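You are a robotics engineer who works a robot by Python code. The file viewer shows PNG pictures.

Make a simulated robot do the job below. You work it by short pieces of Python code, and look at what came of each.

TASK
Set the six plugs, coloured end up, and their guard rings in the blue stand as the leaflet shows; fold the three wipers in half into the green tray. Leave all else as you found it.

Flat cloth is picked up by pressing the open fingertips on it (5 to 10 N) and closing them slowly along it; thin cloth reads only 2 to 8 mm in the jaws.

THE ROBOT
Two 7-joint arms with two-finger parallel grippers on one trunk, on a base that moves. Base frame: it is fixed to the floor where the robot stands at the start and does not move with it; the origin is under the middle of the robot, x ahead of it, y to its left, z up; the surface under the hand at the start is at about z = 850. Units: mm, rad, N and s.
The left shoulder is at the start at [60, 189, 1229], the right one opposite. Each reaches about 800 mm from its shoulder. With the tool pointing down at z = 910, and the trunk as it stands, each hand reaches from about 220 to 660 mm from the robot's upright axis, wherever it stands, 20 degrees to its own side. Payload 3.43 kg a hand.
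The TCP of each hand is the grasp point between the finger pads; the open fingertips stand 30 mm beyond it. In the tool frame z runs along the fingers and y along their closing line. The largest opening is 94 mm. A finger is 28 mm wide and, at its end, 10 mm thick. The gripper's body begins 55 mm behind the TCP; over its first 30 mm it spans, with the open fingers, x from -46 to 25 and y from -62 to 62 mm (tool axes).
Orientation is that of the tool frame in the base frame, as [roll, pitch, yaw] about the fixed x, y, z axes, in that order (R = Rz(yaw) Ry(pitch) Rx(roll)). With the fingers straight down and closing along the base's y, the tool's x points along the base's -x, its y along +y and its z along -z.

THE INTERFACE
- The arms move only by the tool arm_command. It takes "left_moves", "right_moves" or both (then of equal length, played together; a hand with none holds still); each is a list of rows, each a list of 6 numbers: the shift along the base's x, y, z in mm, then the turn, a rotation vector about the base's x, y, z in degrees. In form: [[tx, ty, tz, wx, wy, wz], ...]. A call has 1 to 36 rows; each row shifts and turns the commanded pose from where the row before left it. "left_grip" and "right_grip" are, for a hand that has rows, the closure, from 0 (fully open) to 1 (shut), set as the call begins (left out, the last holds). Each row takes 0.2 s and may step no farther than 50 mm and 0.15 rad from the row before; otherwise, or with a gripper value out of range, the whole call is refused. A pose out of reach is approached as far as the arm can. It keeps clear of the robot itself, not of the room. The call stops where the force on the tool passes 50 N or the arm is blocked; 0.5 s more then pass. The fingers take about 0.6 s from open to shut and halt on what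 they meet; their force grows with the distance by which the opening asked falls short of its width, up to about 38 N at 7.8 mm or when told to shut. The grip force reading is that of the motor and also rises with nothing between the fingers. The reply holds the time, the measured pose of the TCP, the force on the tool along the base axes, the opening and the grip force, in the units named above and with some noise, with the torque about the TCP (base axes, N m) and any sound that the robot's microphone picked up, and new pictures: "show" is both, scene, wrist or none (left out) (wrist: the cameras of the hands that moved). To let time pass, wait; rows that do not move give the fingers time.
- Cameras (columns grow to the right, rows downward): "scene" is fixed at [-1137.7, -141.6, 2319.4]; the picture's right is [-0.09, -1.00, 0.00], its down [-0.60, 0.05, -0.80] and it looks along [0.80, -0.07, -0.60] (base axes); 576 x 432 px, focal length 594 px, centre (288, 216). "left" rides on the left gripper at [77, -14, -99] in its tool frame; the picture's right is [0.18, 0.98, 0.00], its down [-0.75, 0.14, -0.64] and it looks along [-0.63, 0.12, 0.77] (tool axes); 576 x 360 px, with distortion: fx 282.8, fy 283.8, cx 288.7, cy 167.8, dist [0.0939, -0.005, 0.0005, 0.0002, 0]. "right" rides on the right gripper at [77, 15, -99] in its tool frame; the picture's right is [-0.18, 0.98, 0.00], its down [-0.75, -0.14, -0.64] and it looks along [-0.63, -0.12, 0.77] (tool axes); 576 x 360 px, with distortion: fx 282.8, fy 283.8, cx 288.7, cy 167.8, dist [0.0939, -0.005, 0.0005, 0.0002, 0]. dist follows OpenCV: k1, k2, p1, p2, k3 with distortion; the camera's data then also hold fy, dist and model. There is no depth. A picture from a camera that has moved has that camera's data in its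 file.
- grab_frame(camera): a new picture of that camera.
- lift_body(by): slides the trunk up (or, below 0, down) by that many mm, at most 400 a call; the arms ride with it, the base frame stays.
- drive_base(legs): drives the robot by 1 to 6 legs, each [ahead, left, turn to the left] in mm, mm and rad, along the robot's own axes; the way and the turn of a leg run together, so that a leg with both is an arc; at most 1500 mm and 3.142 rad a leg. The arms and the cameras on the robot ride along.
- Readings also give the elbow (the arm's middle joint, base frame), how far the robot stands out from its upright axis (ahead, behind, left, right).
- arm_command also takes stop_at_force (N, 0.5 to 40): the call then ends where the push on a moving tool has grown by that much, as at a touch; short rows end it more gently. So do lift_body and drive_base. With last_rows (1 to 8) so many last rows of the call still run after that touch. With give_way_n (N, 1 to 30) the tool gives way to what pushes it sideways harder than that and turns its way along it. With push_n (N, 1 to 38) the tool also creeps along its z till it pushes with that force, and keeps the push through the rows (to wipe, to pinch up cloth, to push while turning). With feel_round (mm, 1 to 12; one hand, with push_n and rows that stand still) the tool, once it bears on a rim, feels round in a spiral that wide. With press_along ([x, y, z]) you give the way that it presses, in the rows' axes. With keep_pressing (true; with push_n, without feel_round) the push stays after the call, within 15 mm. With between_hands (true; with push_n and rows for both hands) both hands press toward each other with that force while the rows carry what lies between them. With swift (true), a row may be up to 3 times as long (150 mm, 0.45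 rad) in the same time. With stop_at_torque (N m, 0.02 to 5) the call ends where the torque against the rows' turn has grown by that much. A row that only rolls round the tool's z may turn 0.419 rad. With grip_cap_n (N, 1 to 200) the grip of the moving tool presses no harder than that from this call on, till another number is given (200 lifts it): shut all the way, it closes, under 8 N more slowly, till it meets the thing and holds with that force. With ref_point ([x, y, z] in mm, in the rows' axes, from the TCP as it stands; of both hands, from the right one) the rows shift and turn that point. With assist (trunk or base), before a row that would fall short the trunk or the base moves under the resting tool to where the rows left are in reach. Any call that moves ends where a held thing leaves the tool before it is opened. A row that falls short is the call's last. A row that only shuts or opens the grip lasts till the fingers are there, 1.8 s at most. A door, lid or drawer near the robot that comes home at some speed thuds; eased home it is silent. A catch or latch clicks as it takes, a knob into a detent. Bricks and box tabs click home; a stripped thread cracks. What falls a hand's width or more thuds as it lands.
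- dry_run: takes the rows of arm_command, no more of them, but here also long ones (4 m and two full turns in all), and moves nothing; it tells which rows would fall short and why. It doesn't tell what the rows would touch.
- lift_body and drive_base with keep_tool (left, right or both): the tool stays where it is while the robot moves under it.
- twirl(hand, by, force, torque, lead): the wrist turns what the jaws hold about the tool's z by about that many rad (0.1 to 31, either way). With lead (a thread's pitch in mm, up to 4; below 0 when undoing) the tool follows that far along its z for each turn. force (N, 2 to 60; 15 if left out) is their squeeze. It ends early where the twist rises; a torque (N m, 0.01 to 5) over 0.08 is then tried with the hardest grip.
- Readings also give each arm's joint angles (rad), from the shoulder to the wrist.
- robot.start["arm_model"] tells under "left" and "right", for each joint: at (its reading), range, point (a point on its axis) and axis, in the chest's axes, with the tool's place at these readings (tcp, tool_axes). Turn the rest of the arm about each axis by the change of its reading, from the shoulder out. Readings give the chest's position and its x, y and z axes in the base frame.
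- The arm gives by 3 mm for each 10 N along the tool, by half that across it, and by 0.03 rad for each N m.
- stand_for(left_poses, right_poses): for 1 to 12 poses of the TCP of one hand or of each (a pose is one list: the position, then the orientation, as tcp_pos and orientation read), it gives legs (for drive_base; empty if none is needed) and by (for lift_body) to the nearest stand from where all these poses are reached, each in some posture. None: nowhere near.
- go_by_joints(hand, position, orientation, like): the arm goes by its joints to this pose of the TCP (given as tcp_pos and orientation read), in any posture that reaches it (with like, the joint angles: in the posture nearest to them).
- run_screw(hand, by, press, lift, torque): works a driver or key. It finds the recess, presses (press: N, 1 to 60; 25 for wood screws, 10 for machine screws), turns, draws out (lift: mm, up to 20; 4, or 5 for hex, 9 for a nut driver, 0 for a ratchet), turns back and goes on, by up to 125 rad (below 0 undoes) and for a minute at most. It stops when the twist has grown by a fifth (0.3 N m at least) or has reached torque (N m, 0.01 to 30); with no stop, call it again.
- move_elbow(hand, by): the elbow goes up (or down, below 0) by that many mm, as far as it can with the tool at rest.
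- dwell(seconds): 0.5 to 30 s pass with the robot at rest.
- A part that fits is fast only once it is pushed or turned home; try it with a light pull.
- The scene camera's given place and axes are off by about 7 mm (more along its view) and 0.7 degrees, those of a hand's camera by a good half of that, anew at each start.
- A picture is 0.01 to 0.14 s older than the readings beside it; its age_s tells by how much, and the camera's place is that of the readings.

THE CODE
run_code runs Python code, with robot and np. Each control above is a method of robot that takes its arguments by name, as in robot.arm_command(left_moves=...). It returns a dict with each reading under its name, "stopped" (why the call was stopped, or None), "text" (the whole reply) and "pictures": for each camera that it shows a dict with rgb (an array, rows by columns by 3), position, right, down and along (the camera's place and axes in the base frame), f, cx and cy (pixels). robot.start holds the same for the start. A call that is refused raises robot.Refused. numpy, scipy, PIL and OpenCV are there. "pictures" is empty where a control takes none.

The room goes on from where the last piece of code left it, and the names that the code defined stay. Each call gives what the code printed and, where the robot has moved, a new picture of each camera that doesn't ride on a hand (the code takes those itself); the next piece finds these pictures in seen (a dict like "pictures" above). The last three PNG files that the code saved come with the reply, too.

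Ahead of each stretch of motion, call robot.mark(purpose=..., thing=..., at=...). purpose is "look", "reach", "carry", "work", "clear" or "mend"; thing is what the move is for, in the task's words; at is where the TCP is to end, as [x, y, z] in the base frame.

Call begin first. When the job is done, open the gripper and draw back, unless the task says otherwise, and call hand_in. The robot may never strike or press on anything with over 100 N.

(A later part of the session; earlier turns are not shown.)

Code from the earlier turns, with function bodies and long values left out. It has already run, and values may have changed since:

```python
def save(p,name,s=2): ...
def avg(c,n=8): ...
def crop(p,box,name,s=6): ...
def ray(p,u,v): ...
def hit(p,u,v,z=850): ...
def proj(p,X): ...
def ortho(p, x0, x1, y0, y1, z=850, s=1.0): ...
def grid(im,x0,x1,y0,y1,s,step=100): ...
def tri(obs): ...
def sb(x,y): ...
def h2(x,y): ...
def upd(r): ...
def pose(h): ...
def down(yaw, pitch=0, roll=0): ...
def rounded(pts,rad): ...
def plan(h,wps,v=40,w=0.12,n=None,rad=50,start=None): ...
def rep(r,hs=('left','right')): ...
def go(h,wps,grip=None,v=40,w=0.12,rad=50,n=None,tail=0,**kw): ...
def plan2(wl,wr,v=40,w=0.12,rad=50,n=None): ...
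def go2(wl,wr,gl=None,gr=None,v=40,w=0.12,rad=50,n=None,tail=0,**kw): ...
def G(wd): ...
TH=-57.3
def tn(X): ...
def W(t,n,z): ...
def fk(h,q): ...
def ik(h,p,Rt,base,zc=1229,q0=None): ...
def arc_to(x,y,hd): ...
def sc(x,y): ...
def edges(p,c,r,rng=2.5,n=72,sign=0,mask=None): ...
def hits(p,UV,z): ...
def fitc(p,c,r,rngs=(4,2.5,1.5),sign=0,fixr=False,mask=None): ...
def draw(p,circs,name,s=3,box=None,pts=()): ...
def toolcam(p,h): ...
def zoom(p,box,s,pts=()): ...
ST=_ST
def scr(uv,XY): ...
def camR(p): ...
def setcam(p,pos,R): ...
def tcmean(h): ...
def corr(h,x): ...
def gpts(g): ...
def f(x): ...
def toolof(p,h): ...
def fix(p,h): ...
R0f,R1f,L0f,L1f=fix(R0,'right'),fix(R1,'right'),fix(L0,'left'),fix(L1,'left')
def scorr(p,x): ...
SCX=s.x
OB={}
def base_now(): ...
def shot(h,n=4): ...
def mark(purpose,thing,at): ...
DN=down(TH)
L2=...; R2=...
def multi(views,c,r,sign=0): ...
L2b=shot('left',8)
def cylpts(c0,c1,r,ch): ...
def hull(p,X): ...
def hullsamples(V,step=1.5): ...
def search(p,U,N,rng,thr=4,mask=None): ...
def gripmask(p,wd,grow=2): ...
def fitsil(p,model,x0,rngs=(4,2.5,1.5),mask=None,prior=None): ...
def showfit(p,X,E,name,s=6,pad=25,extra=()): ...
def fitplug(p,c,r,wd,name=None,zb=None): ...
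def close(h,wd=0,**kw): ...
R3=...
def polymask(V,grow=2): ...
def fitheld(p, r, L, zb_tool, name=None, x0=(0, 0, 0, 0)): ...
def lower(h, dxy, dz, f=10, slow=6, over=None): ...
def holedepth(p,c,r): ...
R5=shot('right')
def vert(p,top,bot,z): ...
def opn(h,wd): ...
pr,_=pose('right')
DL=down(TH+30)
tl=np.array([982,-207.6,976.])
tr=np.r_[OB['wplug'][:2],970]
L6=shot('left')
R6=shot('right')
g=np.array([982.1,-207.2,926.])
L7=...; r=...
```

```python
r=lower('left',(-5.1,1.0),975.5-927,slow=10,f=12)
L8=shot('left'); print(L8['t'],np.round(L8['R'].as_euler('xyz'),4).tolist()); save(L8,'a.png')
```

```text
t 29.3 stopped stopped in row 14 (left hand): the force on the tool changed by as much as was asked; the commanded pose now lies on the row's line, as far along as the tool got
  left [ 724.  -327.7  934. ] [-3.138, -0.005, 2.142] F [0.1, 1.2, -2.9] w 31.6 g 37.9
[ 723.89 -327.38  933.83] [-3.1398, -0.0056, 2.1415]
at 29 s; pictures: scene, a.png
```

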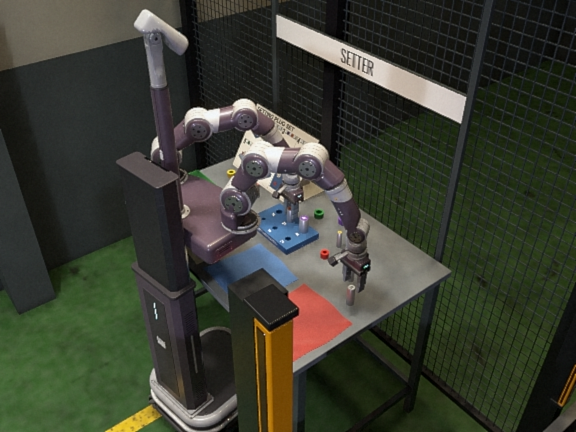

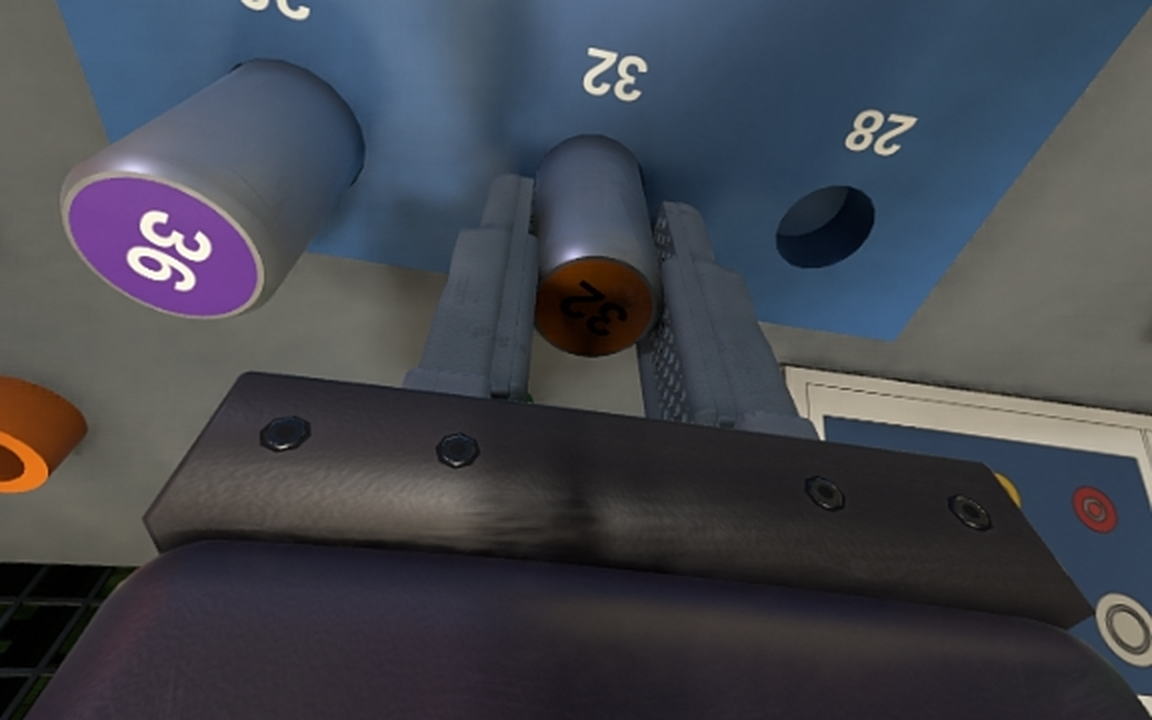

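```python
c28,r28,_,_=fitc(R3,hit(R3,*h2(1100,35),875),14.4); c28l,r28l,_,_=fitc(L7,hit(L7,*h2(781,160),875),14.4); print(c28,r28,c28l,r28l)
OB['h28']=c28
mark('clear','orange plug',pose('left')[0]+[0,0,55])
opn('left',48)
pl,_=pose('left'); tl=np.array([940.7,-206.6,975.])
g=np.array([278.8,-491.0,921.])
mark('reach','white plug',g)
r=go2([(pl+[0,0,65],DN),(tl+[0,0,22],DN),(tl,DN)],[(g+[0,0,30],DN),(g,DN)],gl=G(48),v=42,rad=28)
r=close('right')
if 23<r['right_gripper_width']<30:
    t=np.r_[OB['h28'][:2],921+52.]
    mark('carry','white plug',np.r_[t[:2],929])
    # the plug's lower end passes above the green plug and the two set plugs
    r=go('right',[(g+[0,0,118],DN),(t+[0,0,70],DN),(t,DN)],v=44,rad=35)
    R9=shot('right'); save(R9,'a.png')
    x,b,X,E=fitheld(R9,14,77,75.5)
    m=polymask(hull(R9,X)[0])|gripmask(R9,28)
    for z in(873,876):
        c,rr,Eh,e=fitc(R9,np.r_[OB['h28'][:2],z],14.5,rngs=(6,3,1.5),mask=m); print(z,c,rr,len(Eh),e)
    showfit(R9,X,np.vstack([E,Eh]),'b.png',extra=[(c,rr)])
```

```text
[ 792.28 -287.63  875.  ] 14.479774704291081 [ 787.48 -287.29  875.  ] 14.422256089732363
t 30.3 stopped None
  left [ 724.2 -327.3  934.1] [-3.135, 0.0, 2.142] F [0.2, -0.1, 0.7] w 47.6 g 0.1
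t 33.4 stopped None
  left [ 939.5 -206.4  974.7] [3.133, 0.0, 2.141] F [0.2, -0.3, 0.2] w 47.6 g 0.2
  right [ 279.4 -490.3  921.8] [-3.138, 0.0, 2.138] F [0.0, 0.2, -0.3] w 56.2 g 0.0
t 34.2 stopped None
  right [ 279.  -490.5  921.8] [-3.138, -0.002, 2.138] F [-0.5, -1.0, -0.1] w 27.7 g 37.7
t 38.8 stopped None
  right [ 793.9 -288.   973. ] [3.138, 0.003, 2.145] F [0.3, 0.2, -3.8] w 27.7 g 38.1
held [ 1.19 -0.6   0.04  0.02] bottom [ 793.47 -287.39  897.26] 63 61
873 [ 792.92 -289.11  873.  ] 14.6354631818731 35 0.08948641498076963
876 [ 792.51 -288.02  876.  ] 14.420216470440062 35 0.08833569173051904
at 39 s; pictures: scene, a.png, b.png
```

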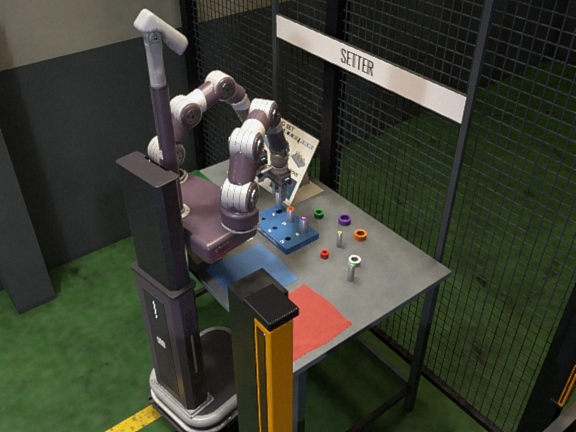

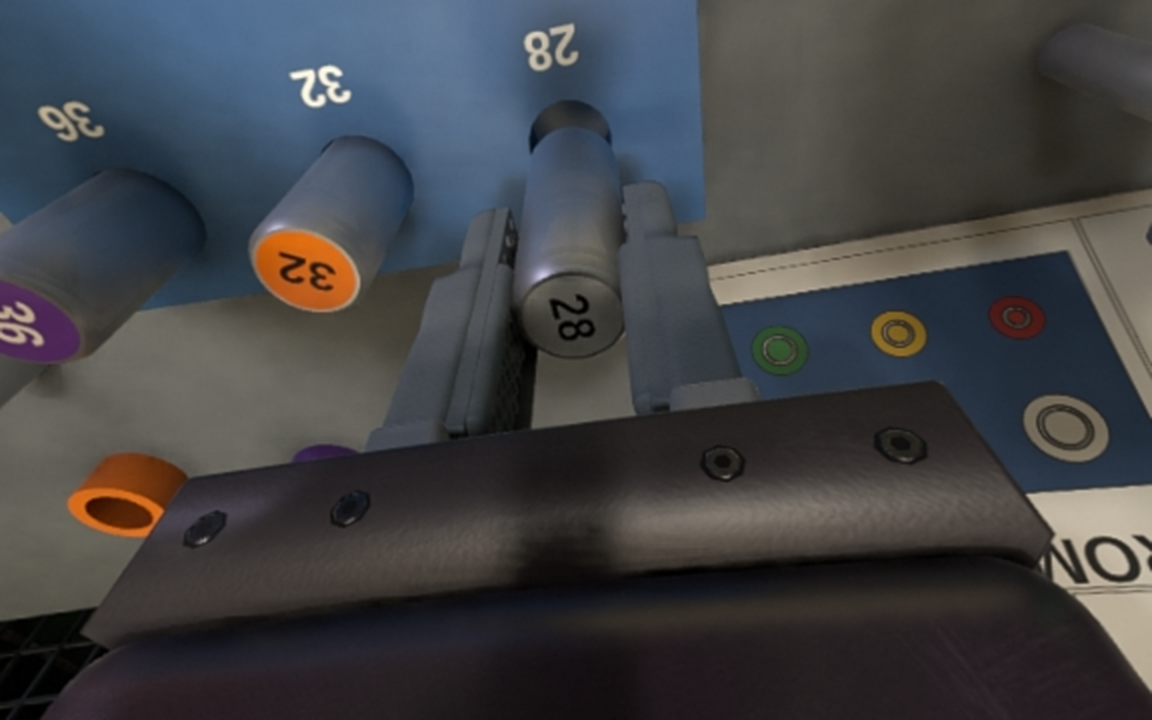

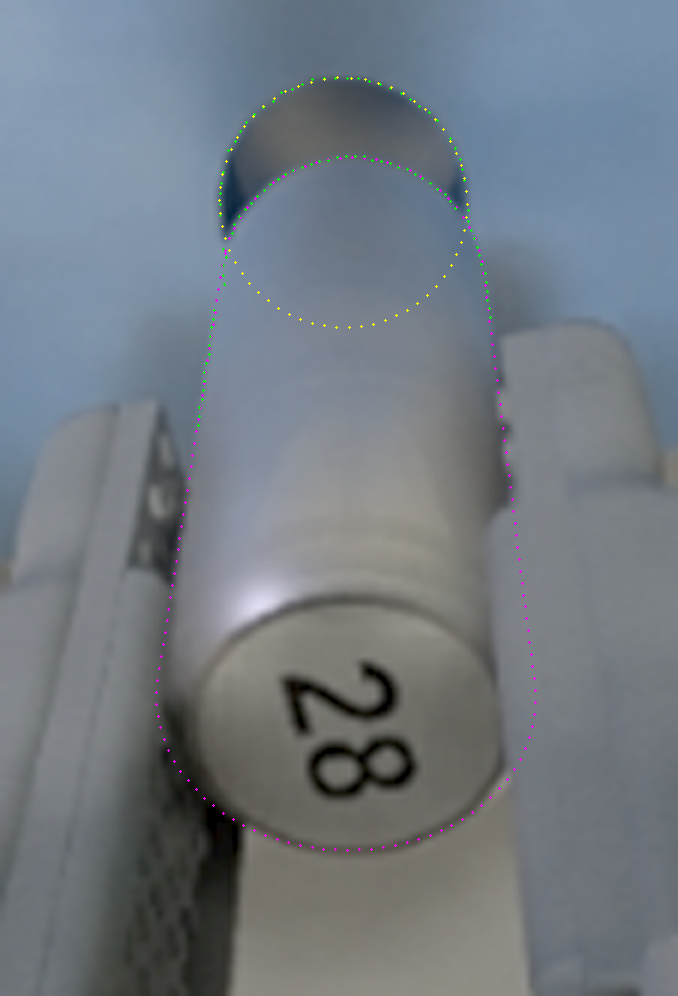

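```python
r=lower('right',(-0.9,-0.9),973-923,slow=10,f=12)
R10=shot('right'); print(R10['t'],np.round(R10['R'].as_euler('xyz'),4).tolist()); save(R10,'a.png')
S3=scorr(avg('scene',8),SCX); crop(S3,(245,190,385,315),'b.png',8)
for nm,q in [('pring',(345,217)),('oring',(361,233)),('gring',(319,212))]: pass
```

```text
t 42.2 stopped stopped in row 14 (right hand): the force on the tool changed by as much as was asked; the commanded pose now lies on the row's line, as far along as the tool got
  right [ 792.7 -289.2  929.9] [3.138, 0.003, 2.145] F [0.2, -0.1, -3.1] w 27.7 g 38.0
[ 793.07 -288.81  929.75] [3.1381, 0.0039, 2.1452]
at 42 s; pictures: scene, a.png, b.png
```

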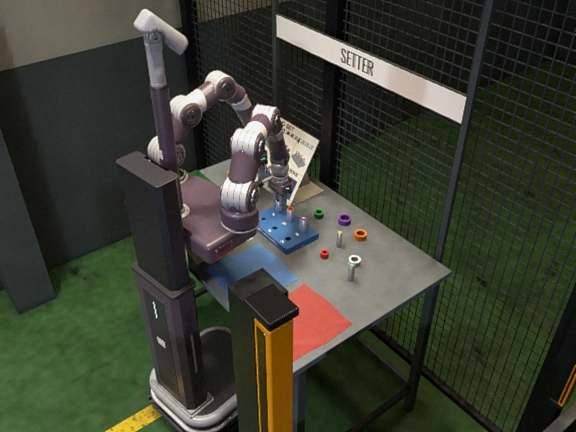

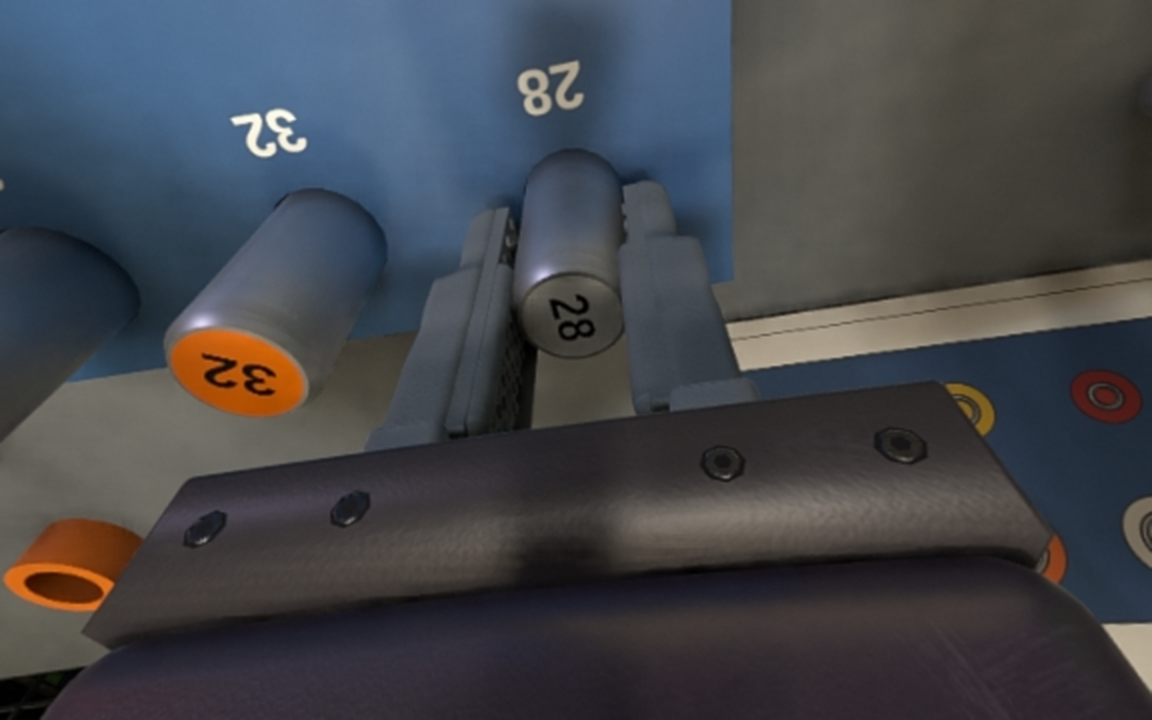

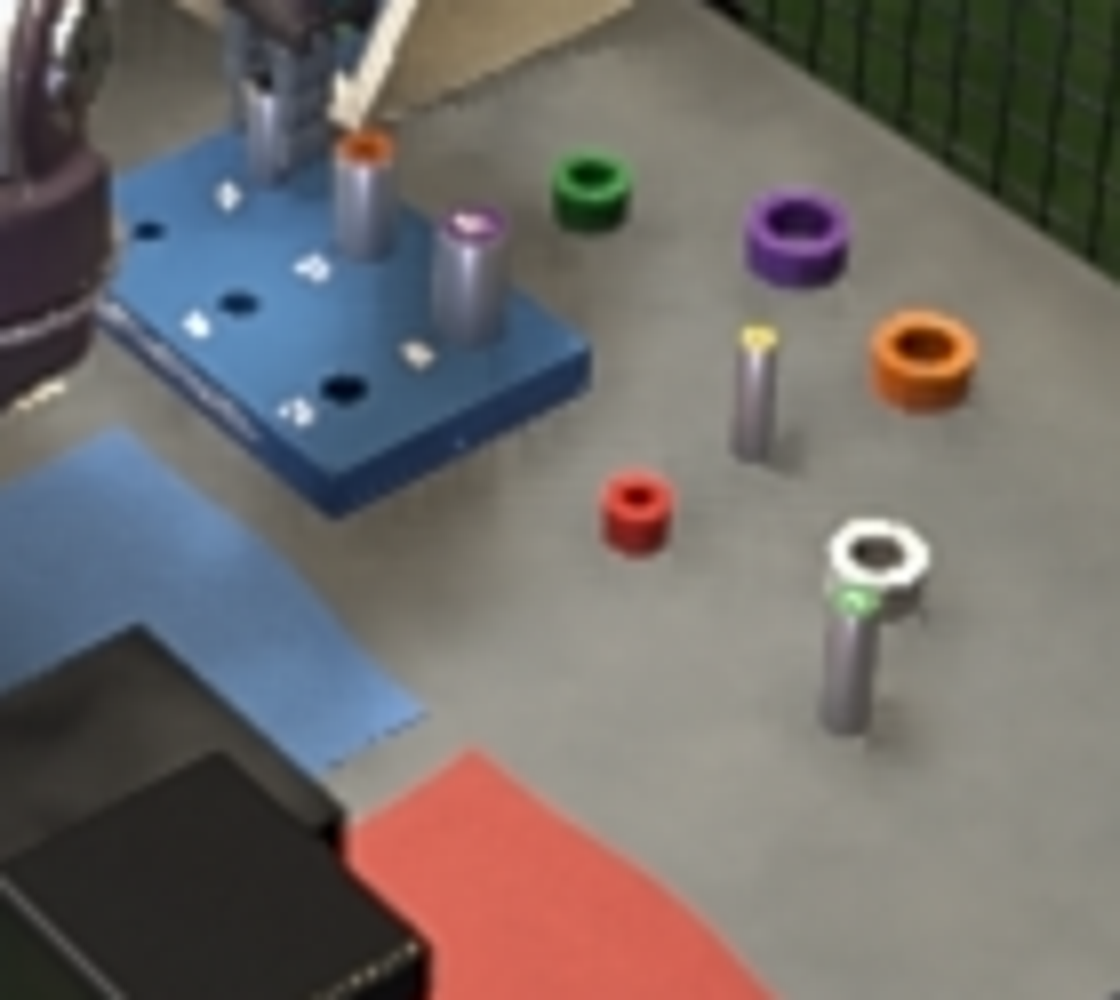

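```python
bias=np.array([531.3,-439.4,869])-hit(S3,*sc(638,495),869); print(bias)
for nm,q in [('pring',(798,220)),('oring',(924,345)),('gring',(590,177)),('wring',(878,552))]:
    OB[nm]=hit(S3,*sc(*q),869)+bias; print(nm,OB[nm],tn(OB[nm]))
pr,_=pose('right'); tr=np.r_[OB['pring'][:2],925]
wps=[(pr+[0,0,62],DN),(tr+[0,0,45],DN),(tr,DN)]
d=robot.dry_run(right_moves=plan('right',wps,v=44,rad=30)); print(d['text'])
if 'every row' in d['text']:
    mark('clear','white plug',pr+[0,0,55]); opn('right',44)
    mark('reach','purple ring',tr)
    # fingers open wider only once they are above the plugs
    rows=plan('right',wps,v=44,rad=30)
    r=upd(robot.arm_command(right_moves=rows,right_grip=G(76))); rep(r,('right',))
    R11=shot('right'); save(R11,'a.png'); print(ST['right_joint angles'],ST['chest position'])
```

```text
[-0.75 -1.34  0.  ]
pring [ 734.78 -549.61  869.  ] [321.41 859.46 869.  ]
oring [ 630.06 -593.97  869.  ] [209.31 840.22 869.  ]
gring [ 779.85 -449.96  869.  ] [413.17 799.95 869.  ]
wring [ 481.55 -544.11  869.  ] [111.28 718.02 869.  ]
every row is in reach
t 42.9 stopped None
  right [ 791.8 -288.7  929.3] [3.14, 0.003, 2.145] F [0.1, -0.1, -0.1] w 43.7 g 0.1
t 45.2 stopped None
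  right [ 734.4 -549.9  925.6] [-3.138, 0.0, 2.143] F [0.1, -0.1, 0.2] w 75.7 g 0.1
[0.098, 1.044, 0.389, 0.899, -0.005, 0.808, 0.061] [530.7, 40.4, 1226.1]
at 45 s; pictures: scene, a.png
```

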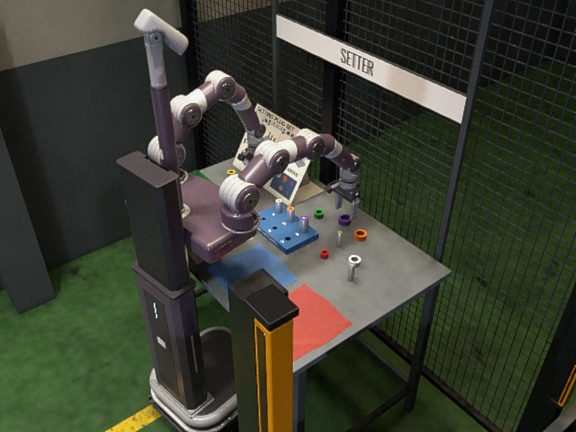

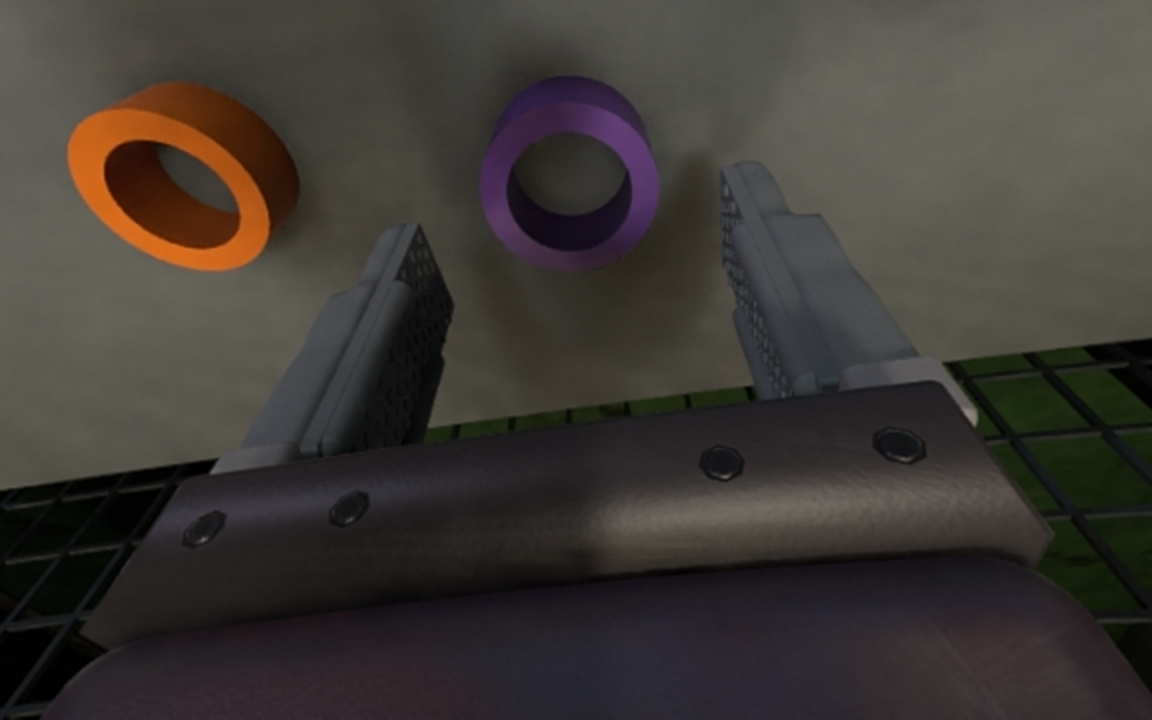

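```python
def fitring(p,c,ri,ro,wd,name=None):
    m=gripmask(p,wd)
    ci,a,Ei,e1=fitc(p,c,ri,rngs=(5,2.5,1.2),mask=m); co,b,Eo,e2=fitc(p,ci,a*ro/ri,rngs=(2.5,1.2),mask=m)
    x,E,d=fitsil(p,lambda x:cylpts([co[0],co[1],x[0]],co,b,0.01),[co[2]-24],mask=m)
    print('in',ci,round(a,2),len(Ei),'out',co,round(b,2),len(Eo),'height',co[2]-x[0])
    if name: showfit(p,cylpts([co[0],co[1],x[0]],co,b,0.01),np.vstack([Ei,Eo]),name,extra=[(ci,a),(co,b)])
    return ci,a,b
for z in (867,870):
    c,a,b=fitring(R11,hit(R11,*h2(570,190),z),18.4,26.5,76,'a.png'); c2,a2,b2=fitring(R11,hit(R11,*h2(172,193),z),16.4,24.5,76)
for p,uv in [(R1f,(626,231)),(R3,(72,338))]: fitring(p,hit(p,*h2(*uv),869),14.4,22.5,94 if p is R1f else 36)
for p,uv in [(R3,(198,172)),(R5,(123,216))]: fitring(p,hit(p,*h2(*uv),869),8.4,16.1,36)
```

```text
in [ 733.12 -550.67  867.  ] 18.87 72 out [ 733.12 -550.71  867.  ] 26.78 65 height 23.584720906617576
in [ 627.16 -596.22  867.  ] 16.81 72 out [ 627.17 -596.24  867.  ] 24.8 72 height 24.21674073324607
in [ 732.63 -549.29  870.  ] 18.52 72 out [ 732.63 -549.33  870.  ] 26.27 65 height 23.13808088691087
in [ 628.68 -593.98  870.  ] 16.49 72 out [ 628.69 -593.99  870.  ] 24.33 72 height 23.75986841431063
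in [ 479.22 -543.29  869.  ] 14.29 72 out [ 479.3  -543.26  869.  ] 22.36 72 height 23.177746906480138
in [ 481.61 -545.37  869.  ] 14.4 72 out [ 481.6  -545.36  869.  ] 22.4 69 height 24.046063029036645
in [ 531.4  -439.63  869.  ] 8.29 72 out [ 531.5 -439.5  869. ] 16.11 72 height 23.65287300676323
in [ 531.14 -439.35  869.  ] 8.35 72 out [ 531.21 -439.2   869.  ] 16.11 71 height 23.794667974553818
at 45 s; pictures: a.png
```

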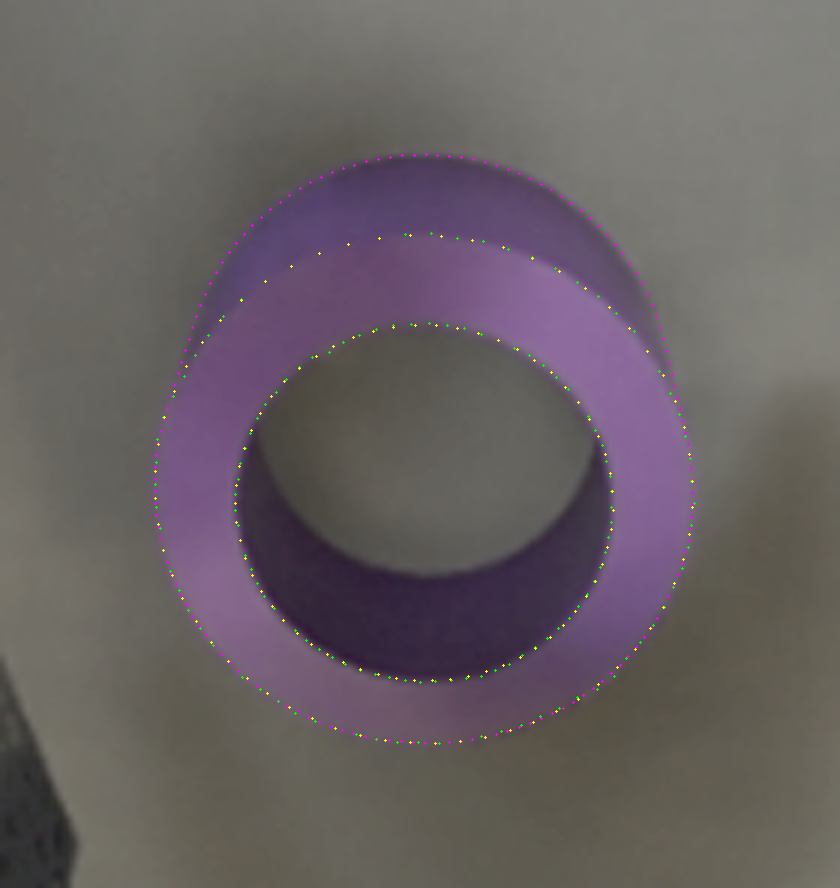

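```python
OB['oring']=np.array([628.7,-594,870.])
SET={'p':np.array([657.9,-373.8]),'o':np.array([728.8,-328.7]),'w':np.array([792.7,-288.5])}
def fitheldring(p,ri,ro,ztop_tool):
    t,R=p['t'],p['R']; c0=t+R.apply([0,0,ztop_tool]); m=gripmask(p,2*ro,grow=1)
    ci,a,Ei,e=fitc(p,c0,ri,rngs=(5,2.5,1.2),mask=m); co,b,Eo,e2=fitc(p,ci,a*ro/ri,rngs=(2.5,1.2),mask=m)
    print('ring in',ci,round(a,2),len(Ei),'out',co,round(b,2),len(Eo),'tool',R.inv().apply(ci-t))
    return ci,a,co,b,np.vstack([Ei,Eo])
g=np.array([732.7,-549.4,881.5])
mark('reach','purple ring',g)
r=go('right',[(g+[0,0,25],DN),(g,DN)],v=22,rad=15)
r=close('right')
if 48<r['right_gripper_width']<55:
    t=np.r_[SET['p'],987.]
    mark('carry','purple ring',np.r_[t[:2],910])
    r=go('right',[(g+[0,0,115],DN),(t+[0,0,10],DN),(t,DN)],v=40,rad=60)
    R12=shot('right'); save(R12,'a.png')
    ci,a,co,b,E=fitheldring(R12,18.5,26.4,11.5)
    X=cylpts(np.r_[SET['p'],875],np.r_[SET['p'],937],18,0.01)
    showfit(R12,X,E,'b.png',pad=45,s=5,extra=[(ci,a),(co,b),(np.r_[SET['p'],937],15)])
```

```text
t 46.4 stopped None
  right [ 732.3 -549.7  881.6] [3.141, -0.007, 2.143] F [-1.6, 0.3, 2.5] w 75.7 g 0.9
t 47.6 stopped None
  right [ 732.8 -549.8  881.5] [3.141, -0.003, 2.139] F [-1.4, 0.4, 3.1] w 50.7 g 37.9
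t 49.8 stopped None
  right [ 657.1 -373.9  986.2] [3.133, 0.0, 2.141] F [-0.1, -0.1, -0.5] w 50.7 g 37.8
ring in [ 657.04 -373.51  974.44] 18.66 66 out [ 656.87 -373.43  974.44] 26.36 48 tool [ 0.29 -0.38 11.5 ]
at 50 s; pictures: scene, a.png, b.png
```

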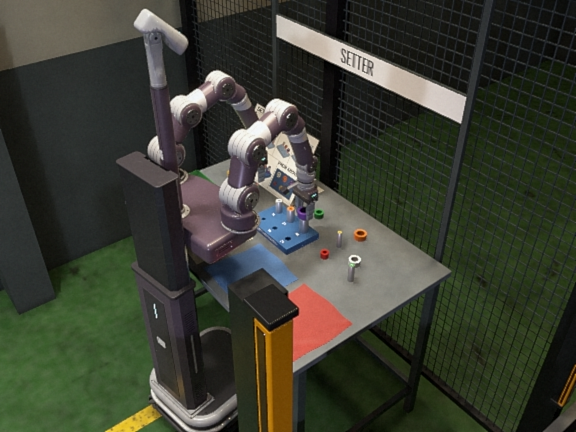

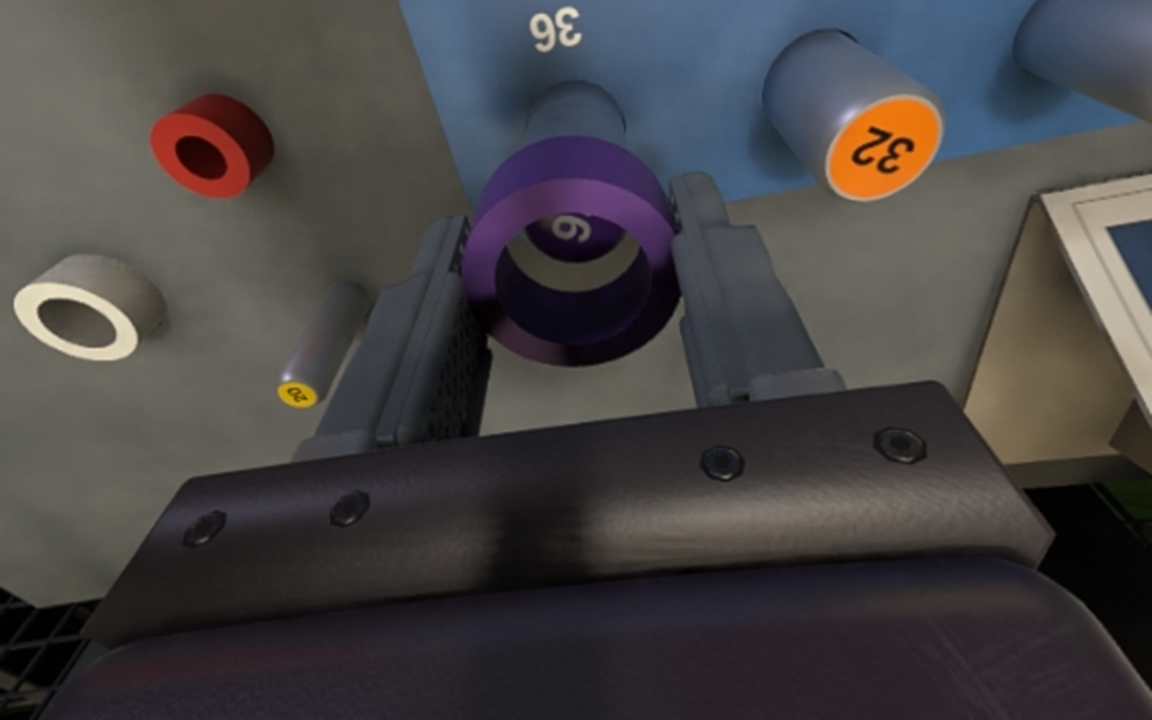

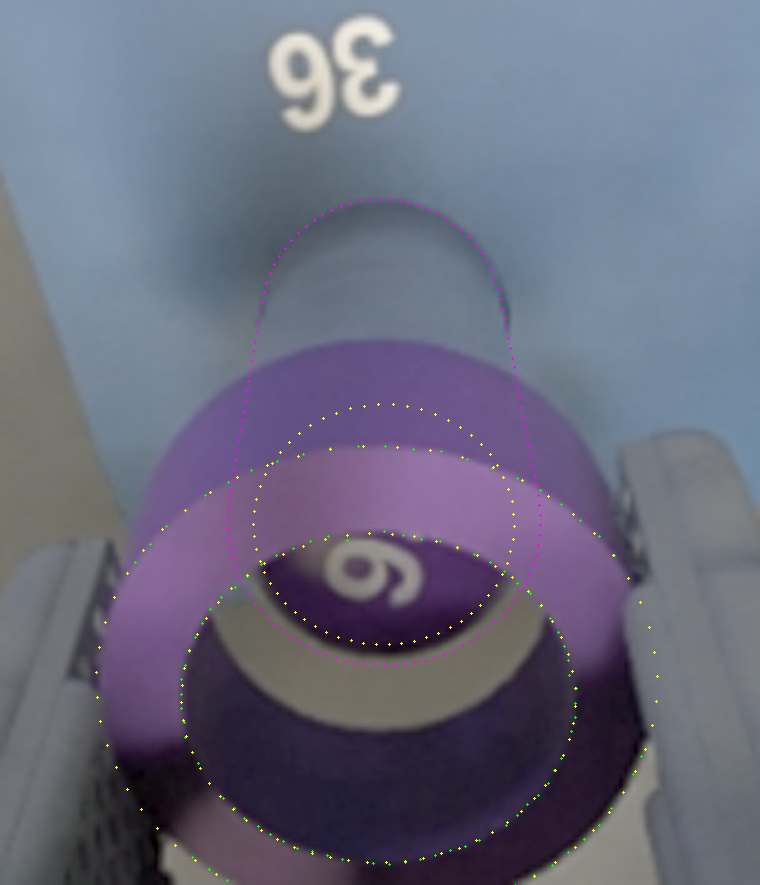

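```python
def lower2(h,p,pt_tool,xy,zend,Rt,f=8,slow=10):
    # put the held thing's point over xy, upright, then go straight down to TCP height zend
    t,R=p['t'],p['R']; want=np.r_[xy,0]-Rt.apply(pt_tool); dxy=(want-t)[:2]; wv=np.degrees((Rt*R.inv()).as_rotvec())
    print('shift',dxy,'turn',wv)
    rows=[[dxy[0]*.5,dxy[1]*.5,-3.5,*(wv*.5)],[dxy[0]*.5,dxy[1]*.5,-4.,*(wv*.5)]]; rem=t[2]-zend-7.5
    n=max(1,int(np.ceil((rem-slow)/4.9))); rows+=[[0,0,-(rem-slow)/n,0,0,0]]*n+[[0,0,-2.,0,0,0]]*int(round(slow/2))
    r=upd(robot.arm_command(**{h+'_moves':[[float(a) for a in q] for q in rows]},stop_at_force=f)); rep(r,(h,)); return r
r=lower2('right',R12,[1.3,-0.3,33],[658.2,-374.1],903,DN)
R13=shot('right'); print(R13['t'],np.round(R13['R'].as_euler('xyz'),4).tolist()); save(R13,'a.png')
```

```text
shift [ 1.73 -1.42] turn [-0.31  0.42 -0.06]
t 54.4 stopped stopped in row 20 (right hand): the force on the tool changed by as much as was asked; the commanded pose now lies on the row's line, as far along as the tool got
  right [ 659.2 -374.9  910.9] [-3.14, 0.0, 2.143] F [-2.0, -0.5, 0.4] w 50.7 g 37.3
[ 659.71 -374.65  910.85] [-3.1401, 0.0004, 2.1429]
at 54 s; pictures: scene, a.png
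```

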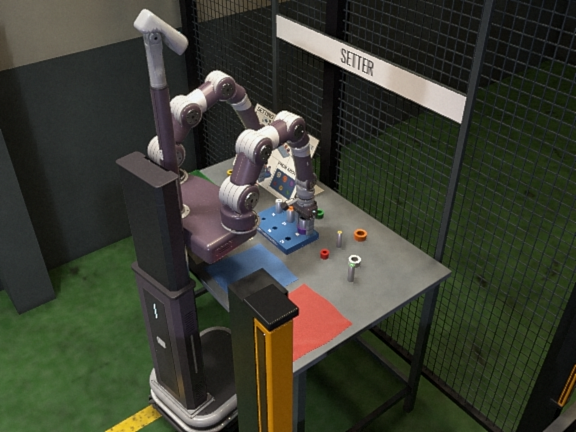

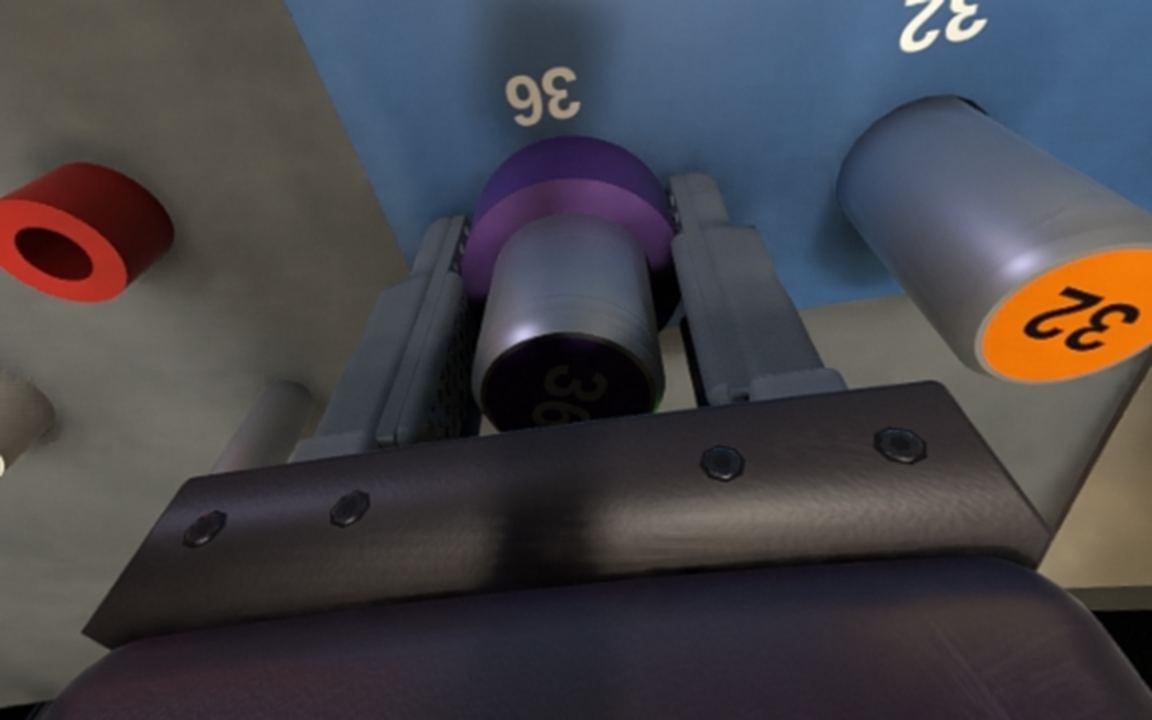

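```python
def next_ring(prev,thing,key,wd_rel,wd_open,h='right',Rt=None,ztrav=992,zh=928):
    Rt=Rt or DN
    p,_=pose(h); mark('clear',prev,np.r_[p[:2],ztrav]); opn(h,wd_rel)
    p,Rc=pose(h); t=np.r_[OB[key][:2],zh]; mark('reach',thing,t)
    r=go(h,[(np.r_[p[:2],ztrav+8],DN),(np.r_[t[:2],ztrav-5],Rt),(t,Rt)],grip=G(wd_open),v=44,rad=25)
    return shot(h)
R14=next_ring('purple ring','orange ring','oring',66,66); save(R14,'a.png')
for z in(870,872): c,a,b=fitring(R14,np.r_[OB['oring'][:2],z],16.3,24,66,'b.png')
```

```text
t 55.0 stopped None
  right [ 659.1 -374.6  911.1] [-3.14, 0.0, 2.143] F [-0.3, 0.1, 0.1] w 65.9 g 0.1
t 57.9 stopped None
  right [ 629.1 -594.1  927.3] [-3.14, 0.0, 2.141] F [-0.1, 0.0, 0.2] w 65.9 g 0.1
in [ 628.63 -592.95  870.  ] 16.45 72 out [ 628.62 -593.    870.  ] 24.26 72 height 23.006022985482105
in [ 628.29 -592.04  872.  ] 16.24 72 out [ 628.28 -592.09  872.  ] 23.96 72 height 22.712562005275117
at 58 s; pictures: scene, a.png, b.png
```

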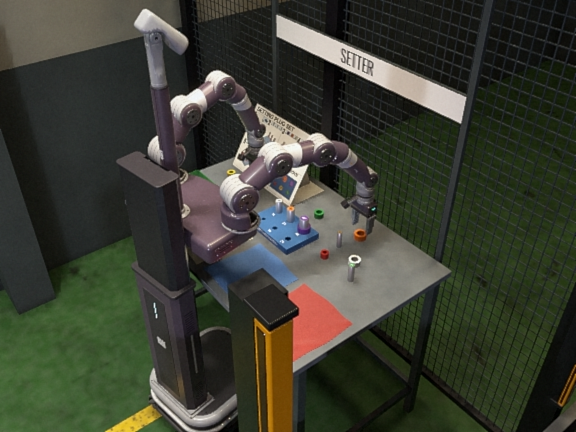

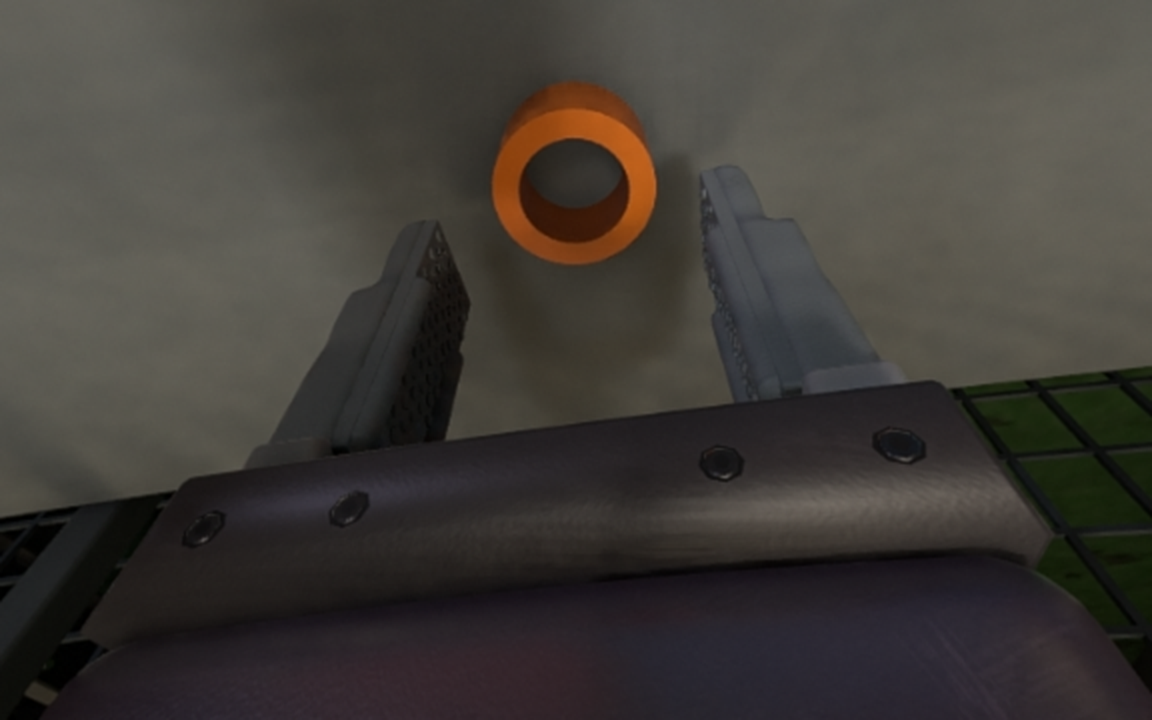

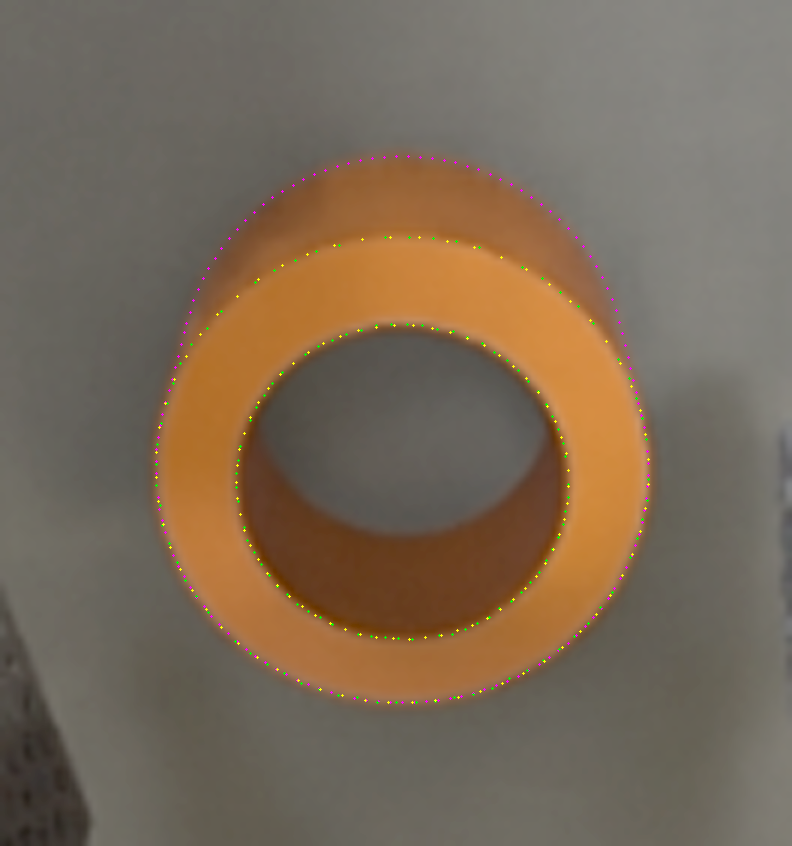

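```python
def ring_hover(p,xy,r,ztop,ztool,name='b.png'):
    ci,a,co,b,E=fitheldring(p,r+.3,r+8,ztool)
    Xr=cylpts(np.r_[co[:2],co[2]-23.5],co,b,0.01)
    m=polymask(hull(p,Xr)[0])|gripmask(p,2*r+16)
    x,E2,d=fitsil(p,lambda x:cylpts([x[0],x[1],875],[x[0],x[1],ztop],r+0.1,0.01),xy,rngs=(4,2.5,1.5),mask=m)
    print('plug base',x,len(E2),int((np.abs(d)<.7).sum()),'expected',xy)
    showfit(p,cylpts([x[0],x[1],875],[x[0],x[1],ztop],r,0.01),np.vstack([E,E2]),name,pad=45,s=5,extra=[(ci,a),(co,b),(np.r_[x,ztop],r-2)])
    return p['R'].inv().apply((ci+co)/2-p['t']),x
def ring_carry(h,thing,g,xy,r,ztop,Rg=None,Rt=None,mid=None):
    Rg=Rg or DN; Rt=Rt or DN; g=np.array(g,float)
    mark('reach',thing,g)
    go(h,[(g+[0,0,25],Rg),(g,Rg)],v=22,rad=15)
    q=close(h)
    if not 2*r+11<q[h+'_gripper_width']<2*r+18: print('BAD GRIP'); return None
    t=np.r_[xy,ztop+50.]
    mark('carry',thing,np.r_[xy,914])
    go(h,[(np.r_[g[:2],1000],Rg),(np.r_[xy,1000],Rt),(t,Rt)] if mid is None else mid+[(t,Rt)],v=42,rad=45)
    return shot(h)
R15=ring_carry('right','orange ring',[628.3,-592.1,884],SET['o'],16,935); save(R15,'a.png')
pt,xy=ring_hover(R15,SET['o'],16,935,12.3)
```

```text
t 59.1 stopped None
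  right [ 627.7 -592.1  884.2] [-3.14, 0.0, 2.141] F [0.0, 0.1, 0.3] w 65.9 g 0.0
t 60.2 stopped None
  right [ 628.  -591.6  884.1] [3.142, -0.003, 2.141] F [-0.2, 0.1, 0.3] w 46.4 g 37.9
t 62.9 stopped None
  right [ 729.3 -329.1  986. ] [-3.14, 0.007, 2.141] F [-0.1, -0.2, -0.2] w 46.4 g 37.9
ring in [ 729.68 -328.8   973.37] 16.35 65 out [ 729.58 -328.84  973.37] 24.01 47 tool [ 0.23 -0.1  12.3 ]
plug base [ 728.94 -328.5 ] 56 46 expected [ 728.8 -328.7]
at 63 s; pictures: scene, a.png, b.png
```

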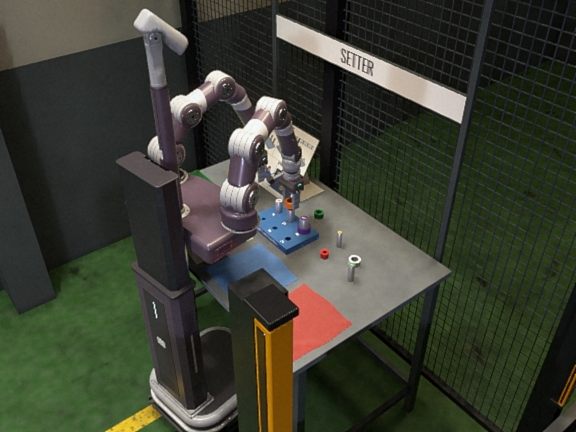

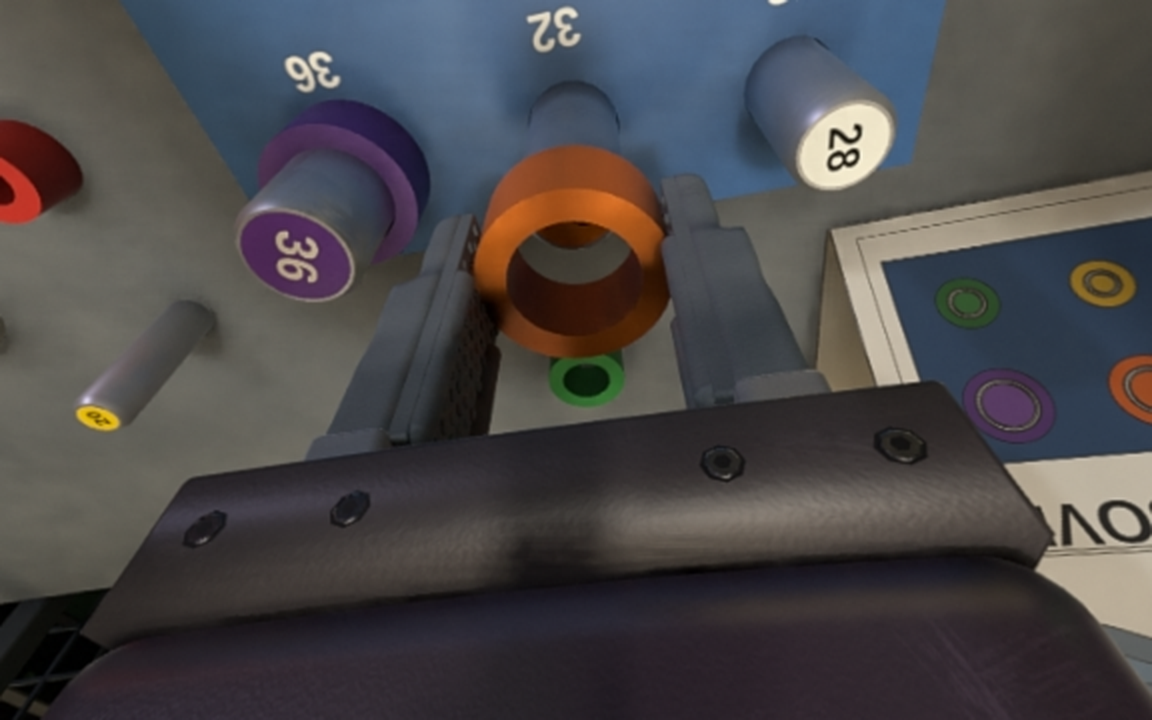

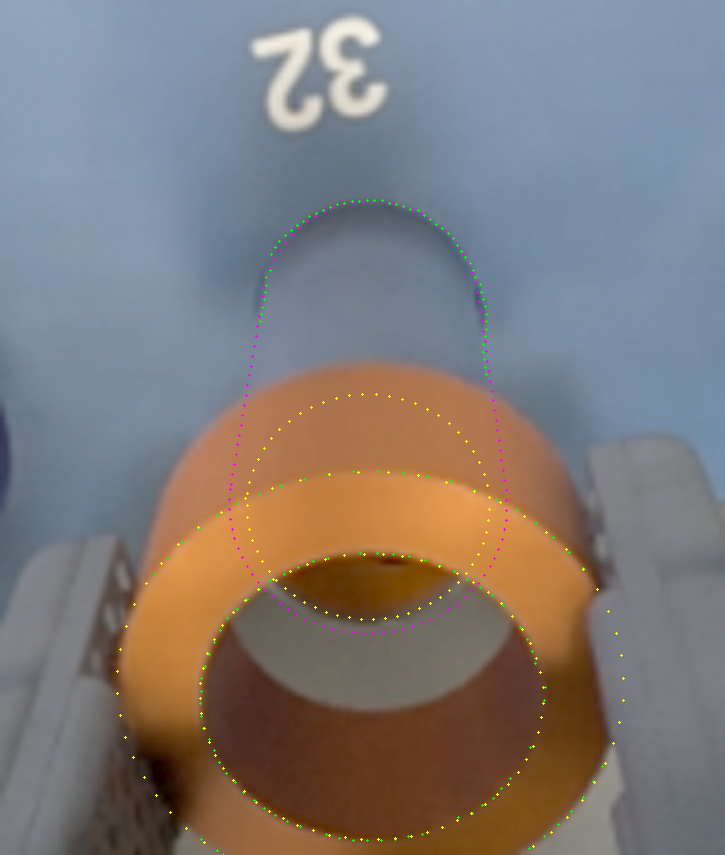

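```python
c,a,b=fitring(R15,hit(R15,*h2(587,379),870),12.3,20,48); OB['gring']=c
r=lower2('right',R15,[pt[0],pt[1],35],[728.9,-328.6],906,DN)
R16=shot('right'); save(R16,'a.png')
if abs(R16['t'][2]-913.5)<2.5:
    OB['wring']=np.array([480.5,-544,870.])
    R17=next_ring('orange ring','white ring','wring',61,61); save(R17,'b.png')
    for z in(869,871): c,a,b=fitring(R17,np.r_[OB['wring'][:2],z],14.3,22,61,'c.png')
```

```text
in [ 784.56 -451.49  870.  ] 12.31 72 out [ 784.5  -451.34  870.  ] 20.13 60 height 25.07411624768099
shift [-0.7   0.15] turn [ 0.3   0.16 -0.05]
t 67.2 stopped stopped in row 19 (right hand): the force on the tool changed by as much as was asked; the commanded pose now lies on the row's line, as far along as the tool got
  right [ 727.7 -328.8  913.7] [3.136, -0.002, 2.143] F [0.4, 0.3, -0.4] w 46.4 g 37.9
t 68.3 stopped None
  right [ 728.5 -329.   913.2] [3.136, -0.003, 2.143] F [0.1, 0.0, -0.1] w 60.5 g 0.1
t 71.8 stopped None
  right [ 479.4 -543.7  927.3] [-3.136, -0.002, 2.136] F [0.1, 0.0, 0.0] w 60.5 g 0.0
in [ 479.41 -542.98  869.  ] 14.51 72 out [ 479.37 -542.97  869.  ] 22.35 72 height 23.505021821775017
in [ 479.07 -542.08  871.  ] 14.32 72 out [ 479.03 -542.07  871.  ] 22.07 72 height 23.207822747769683
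at 72 s; pictures: scene, a.png, b.png, c.png
```

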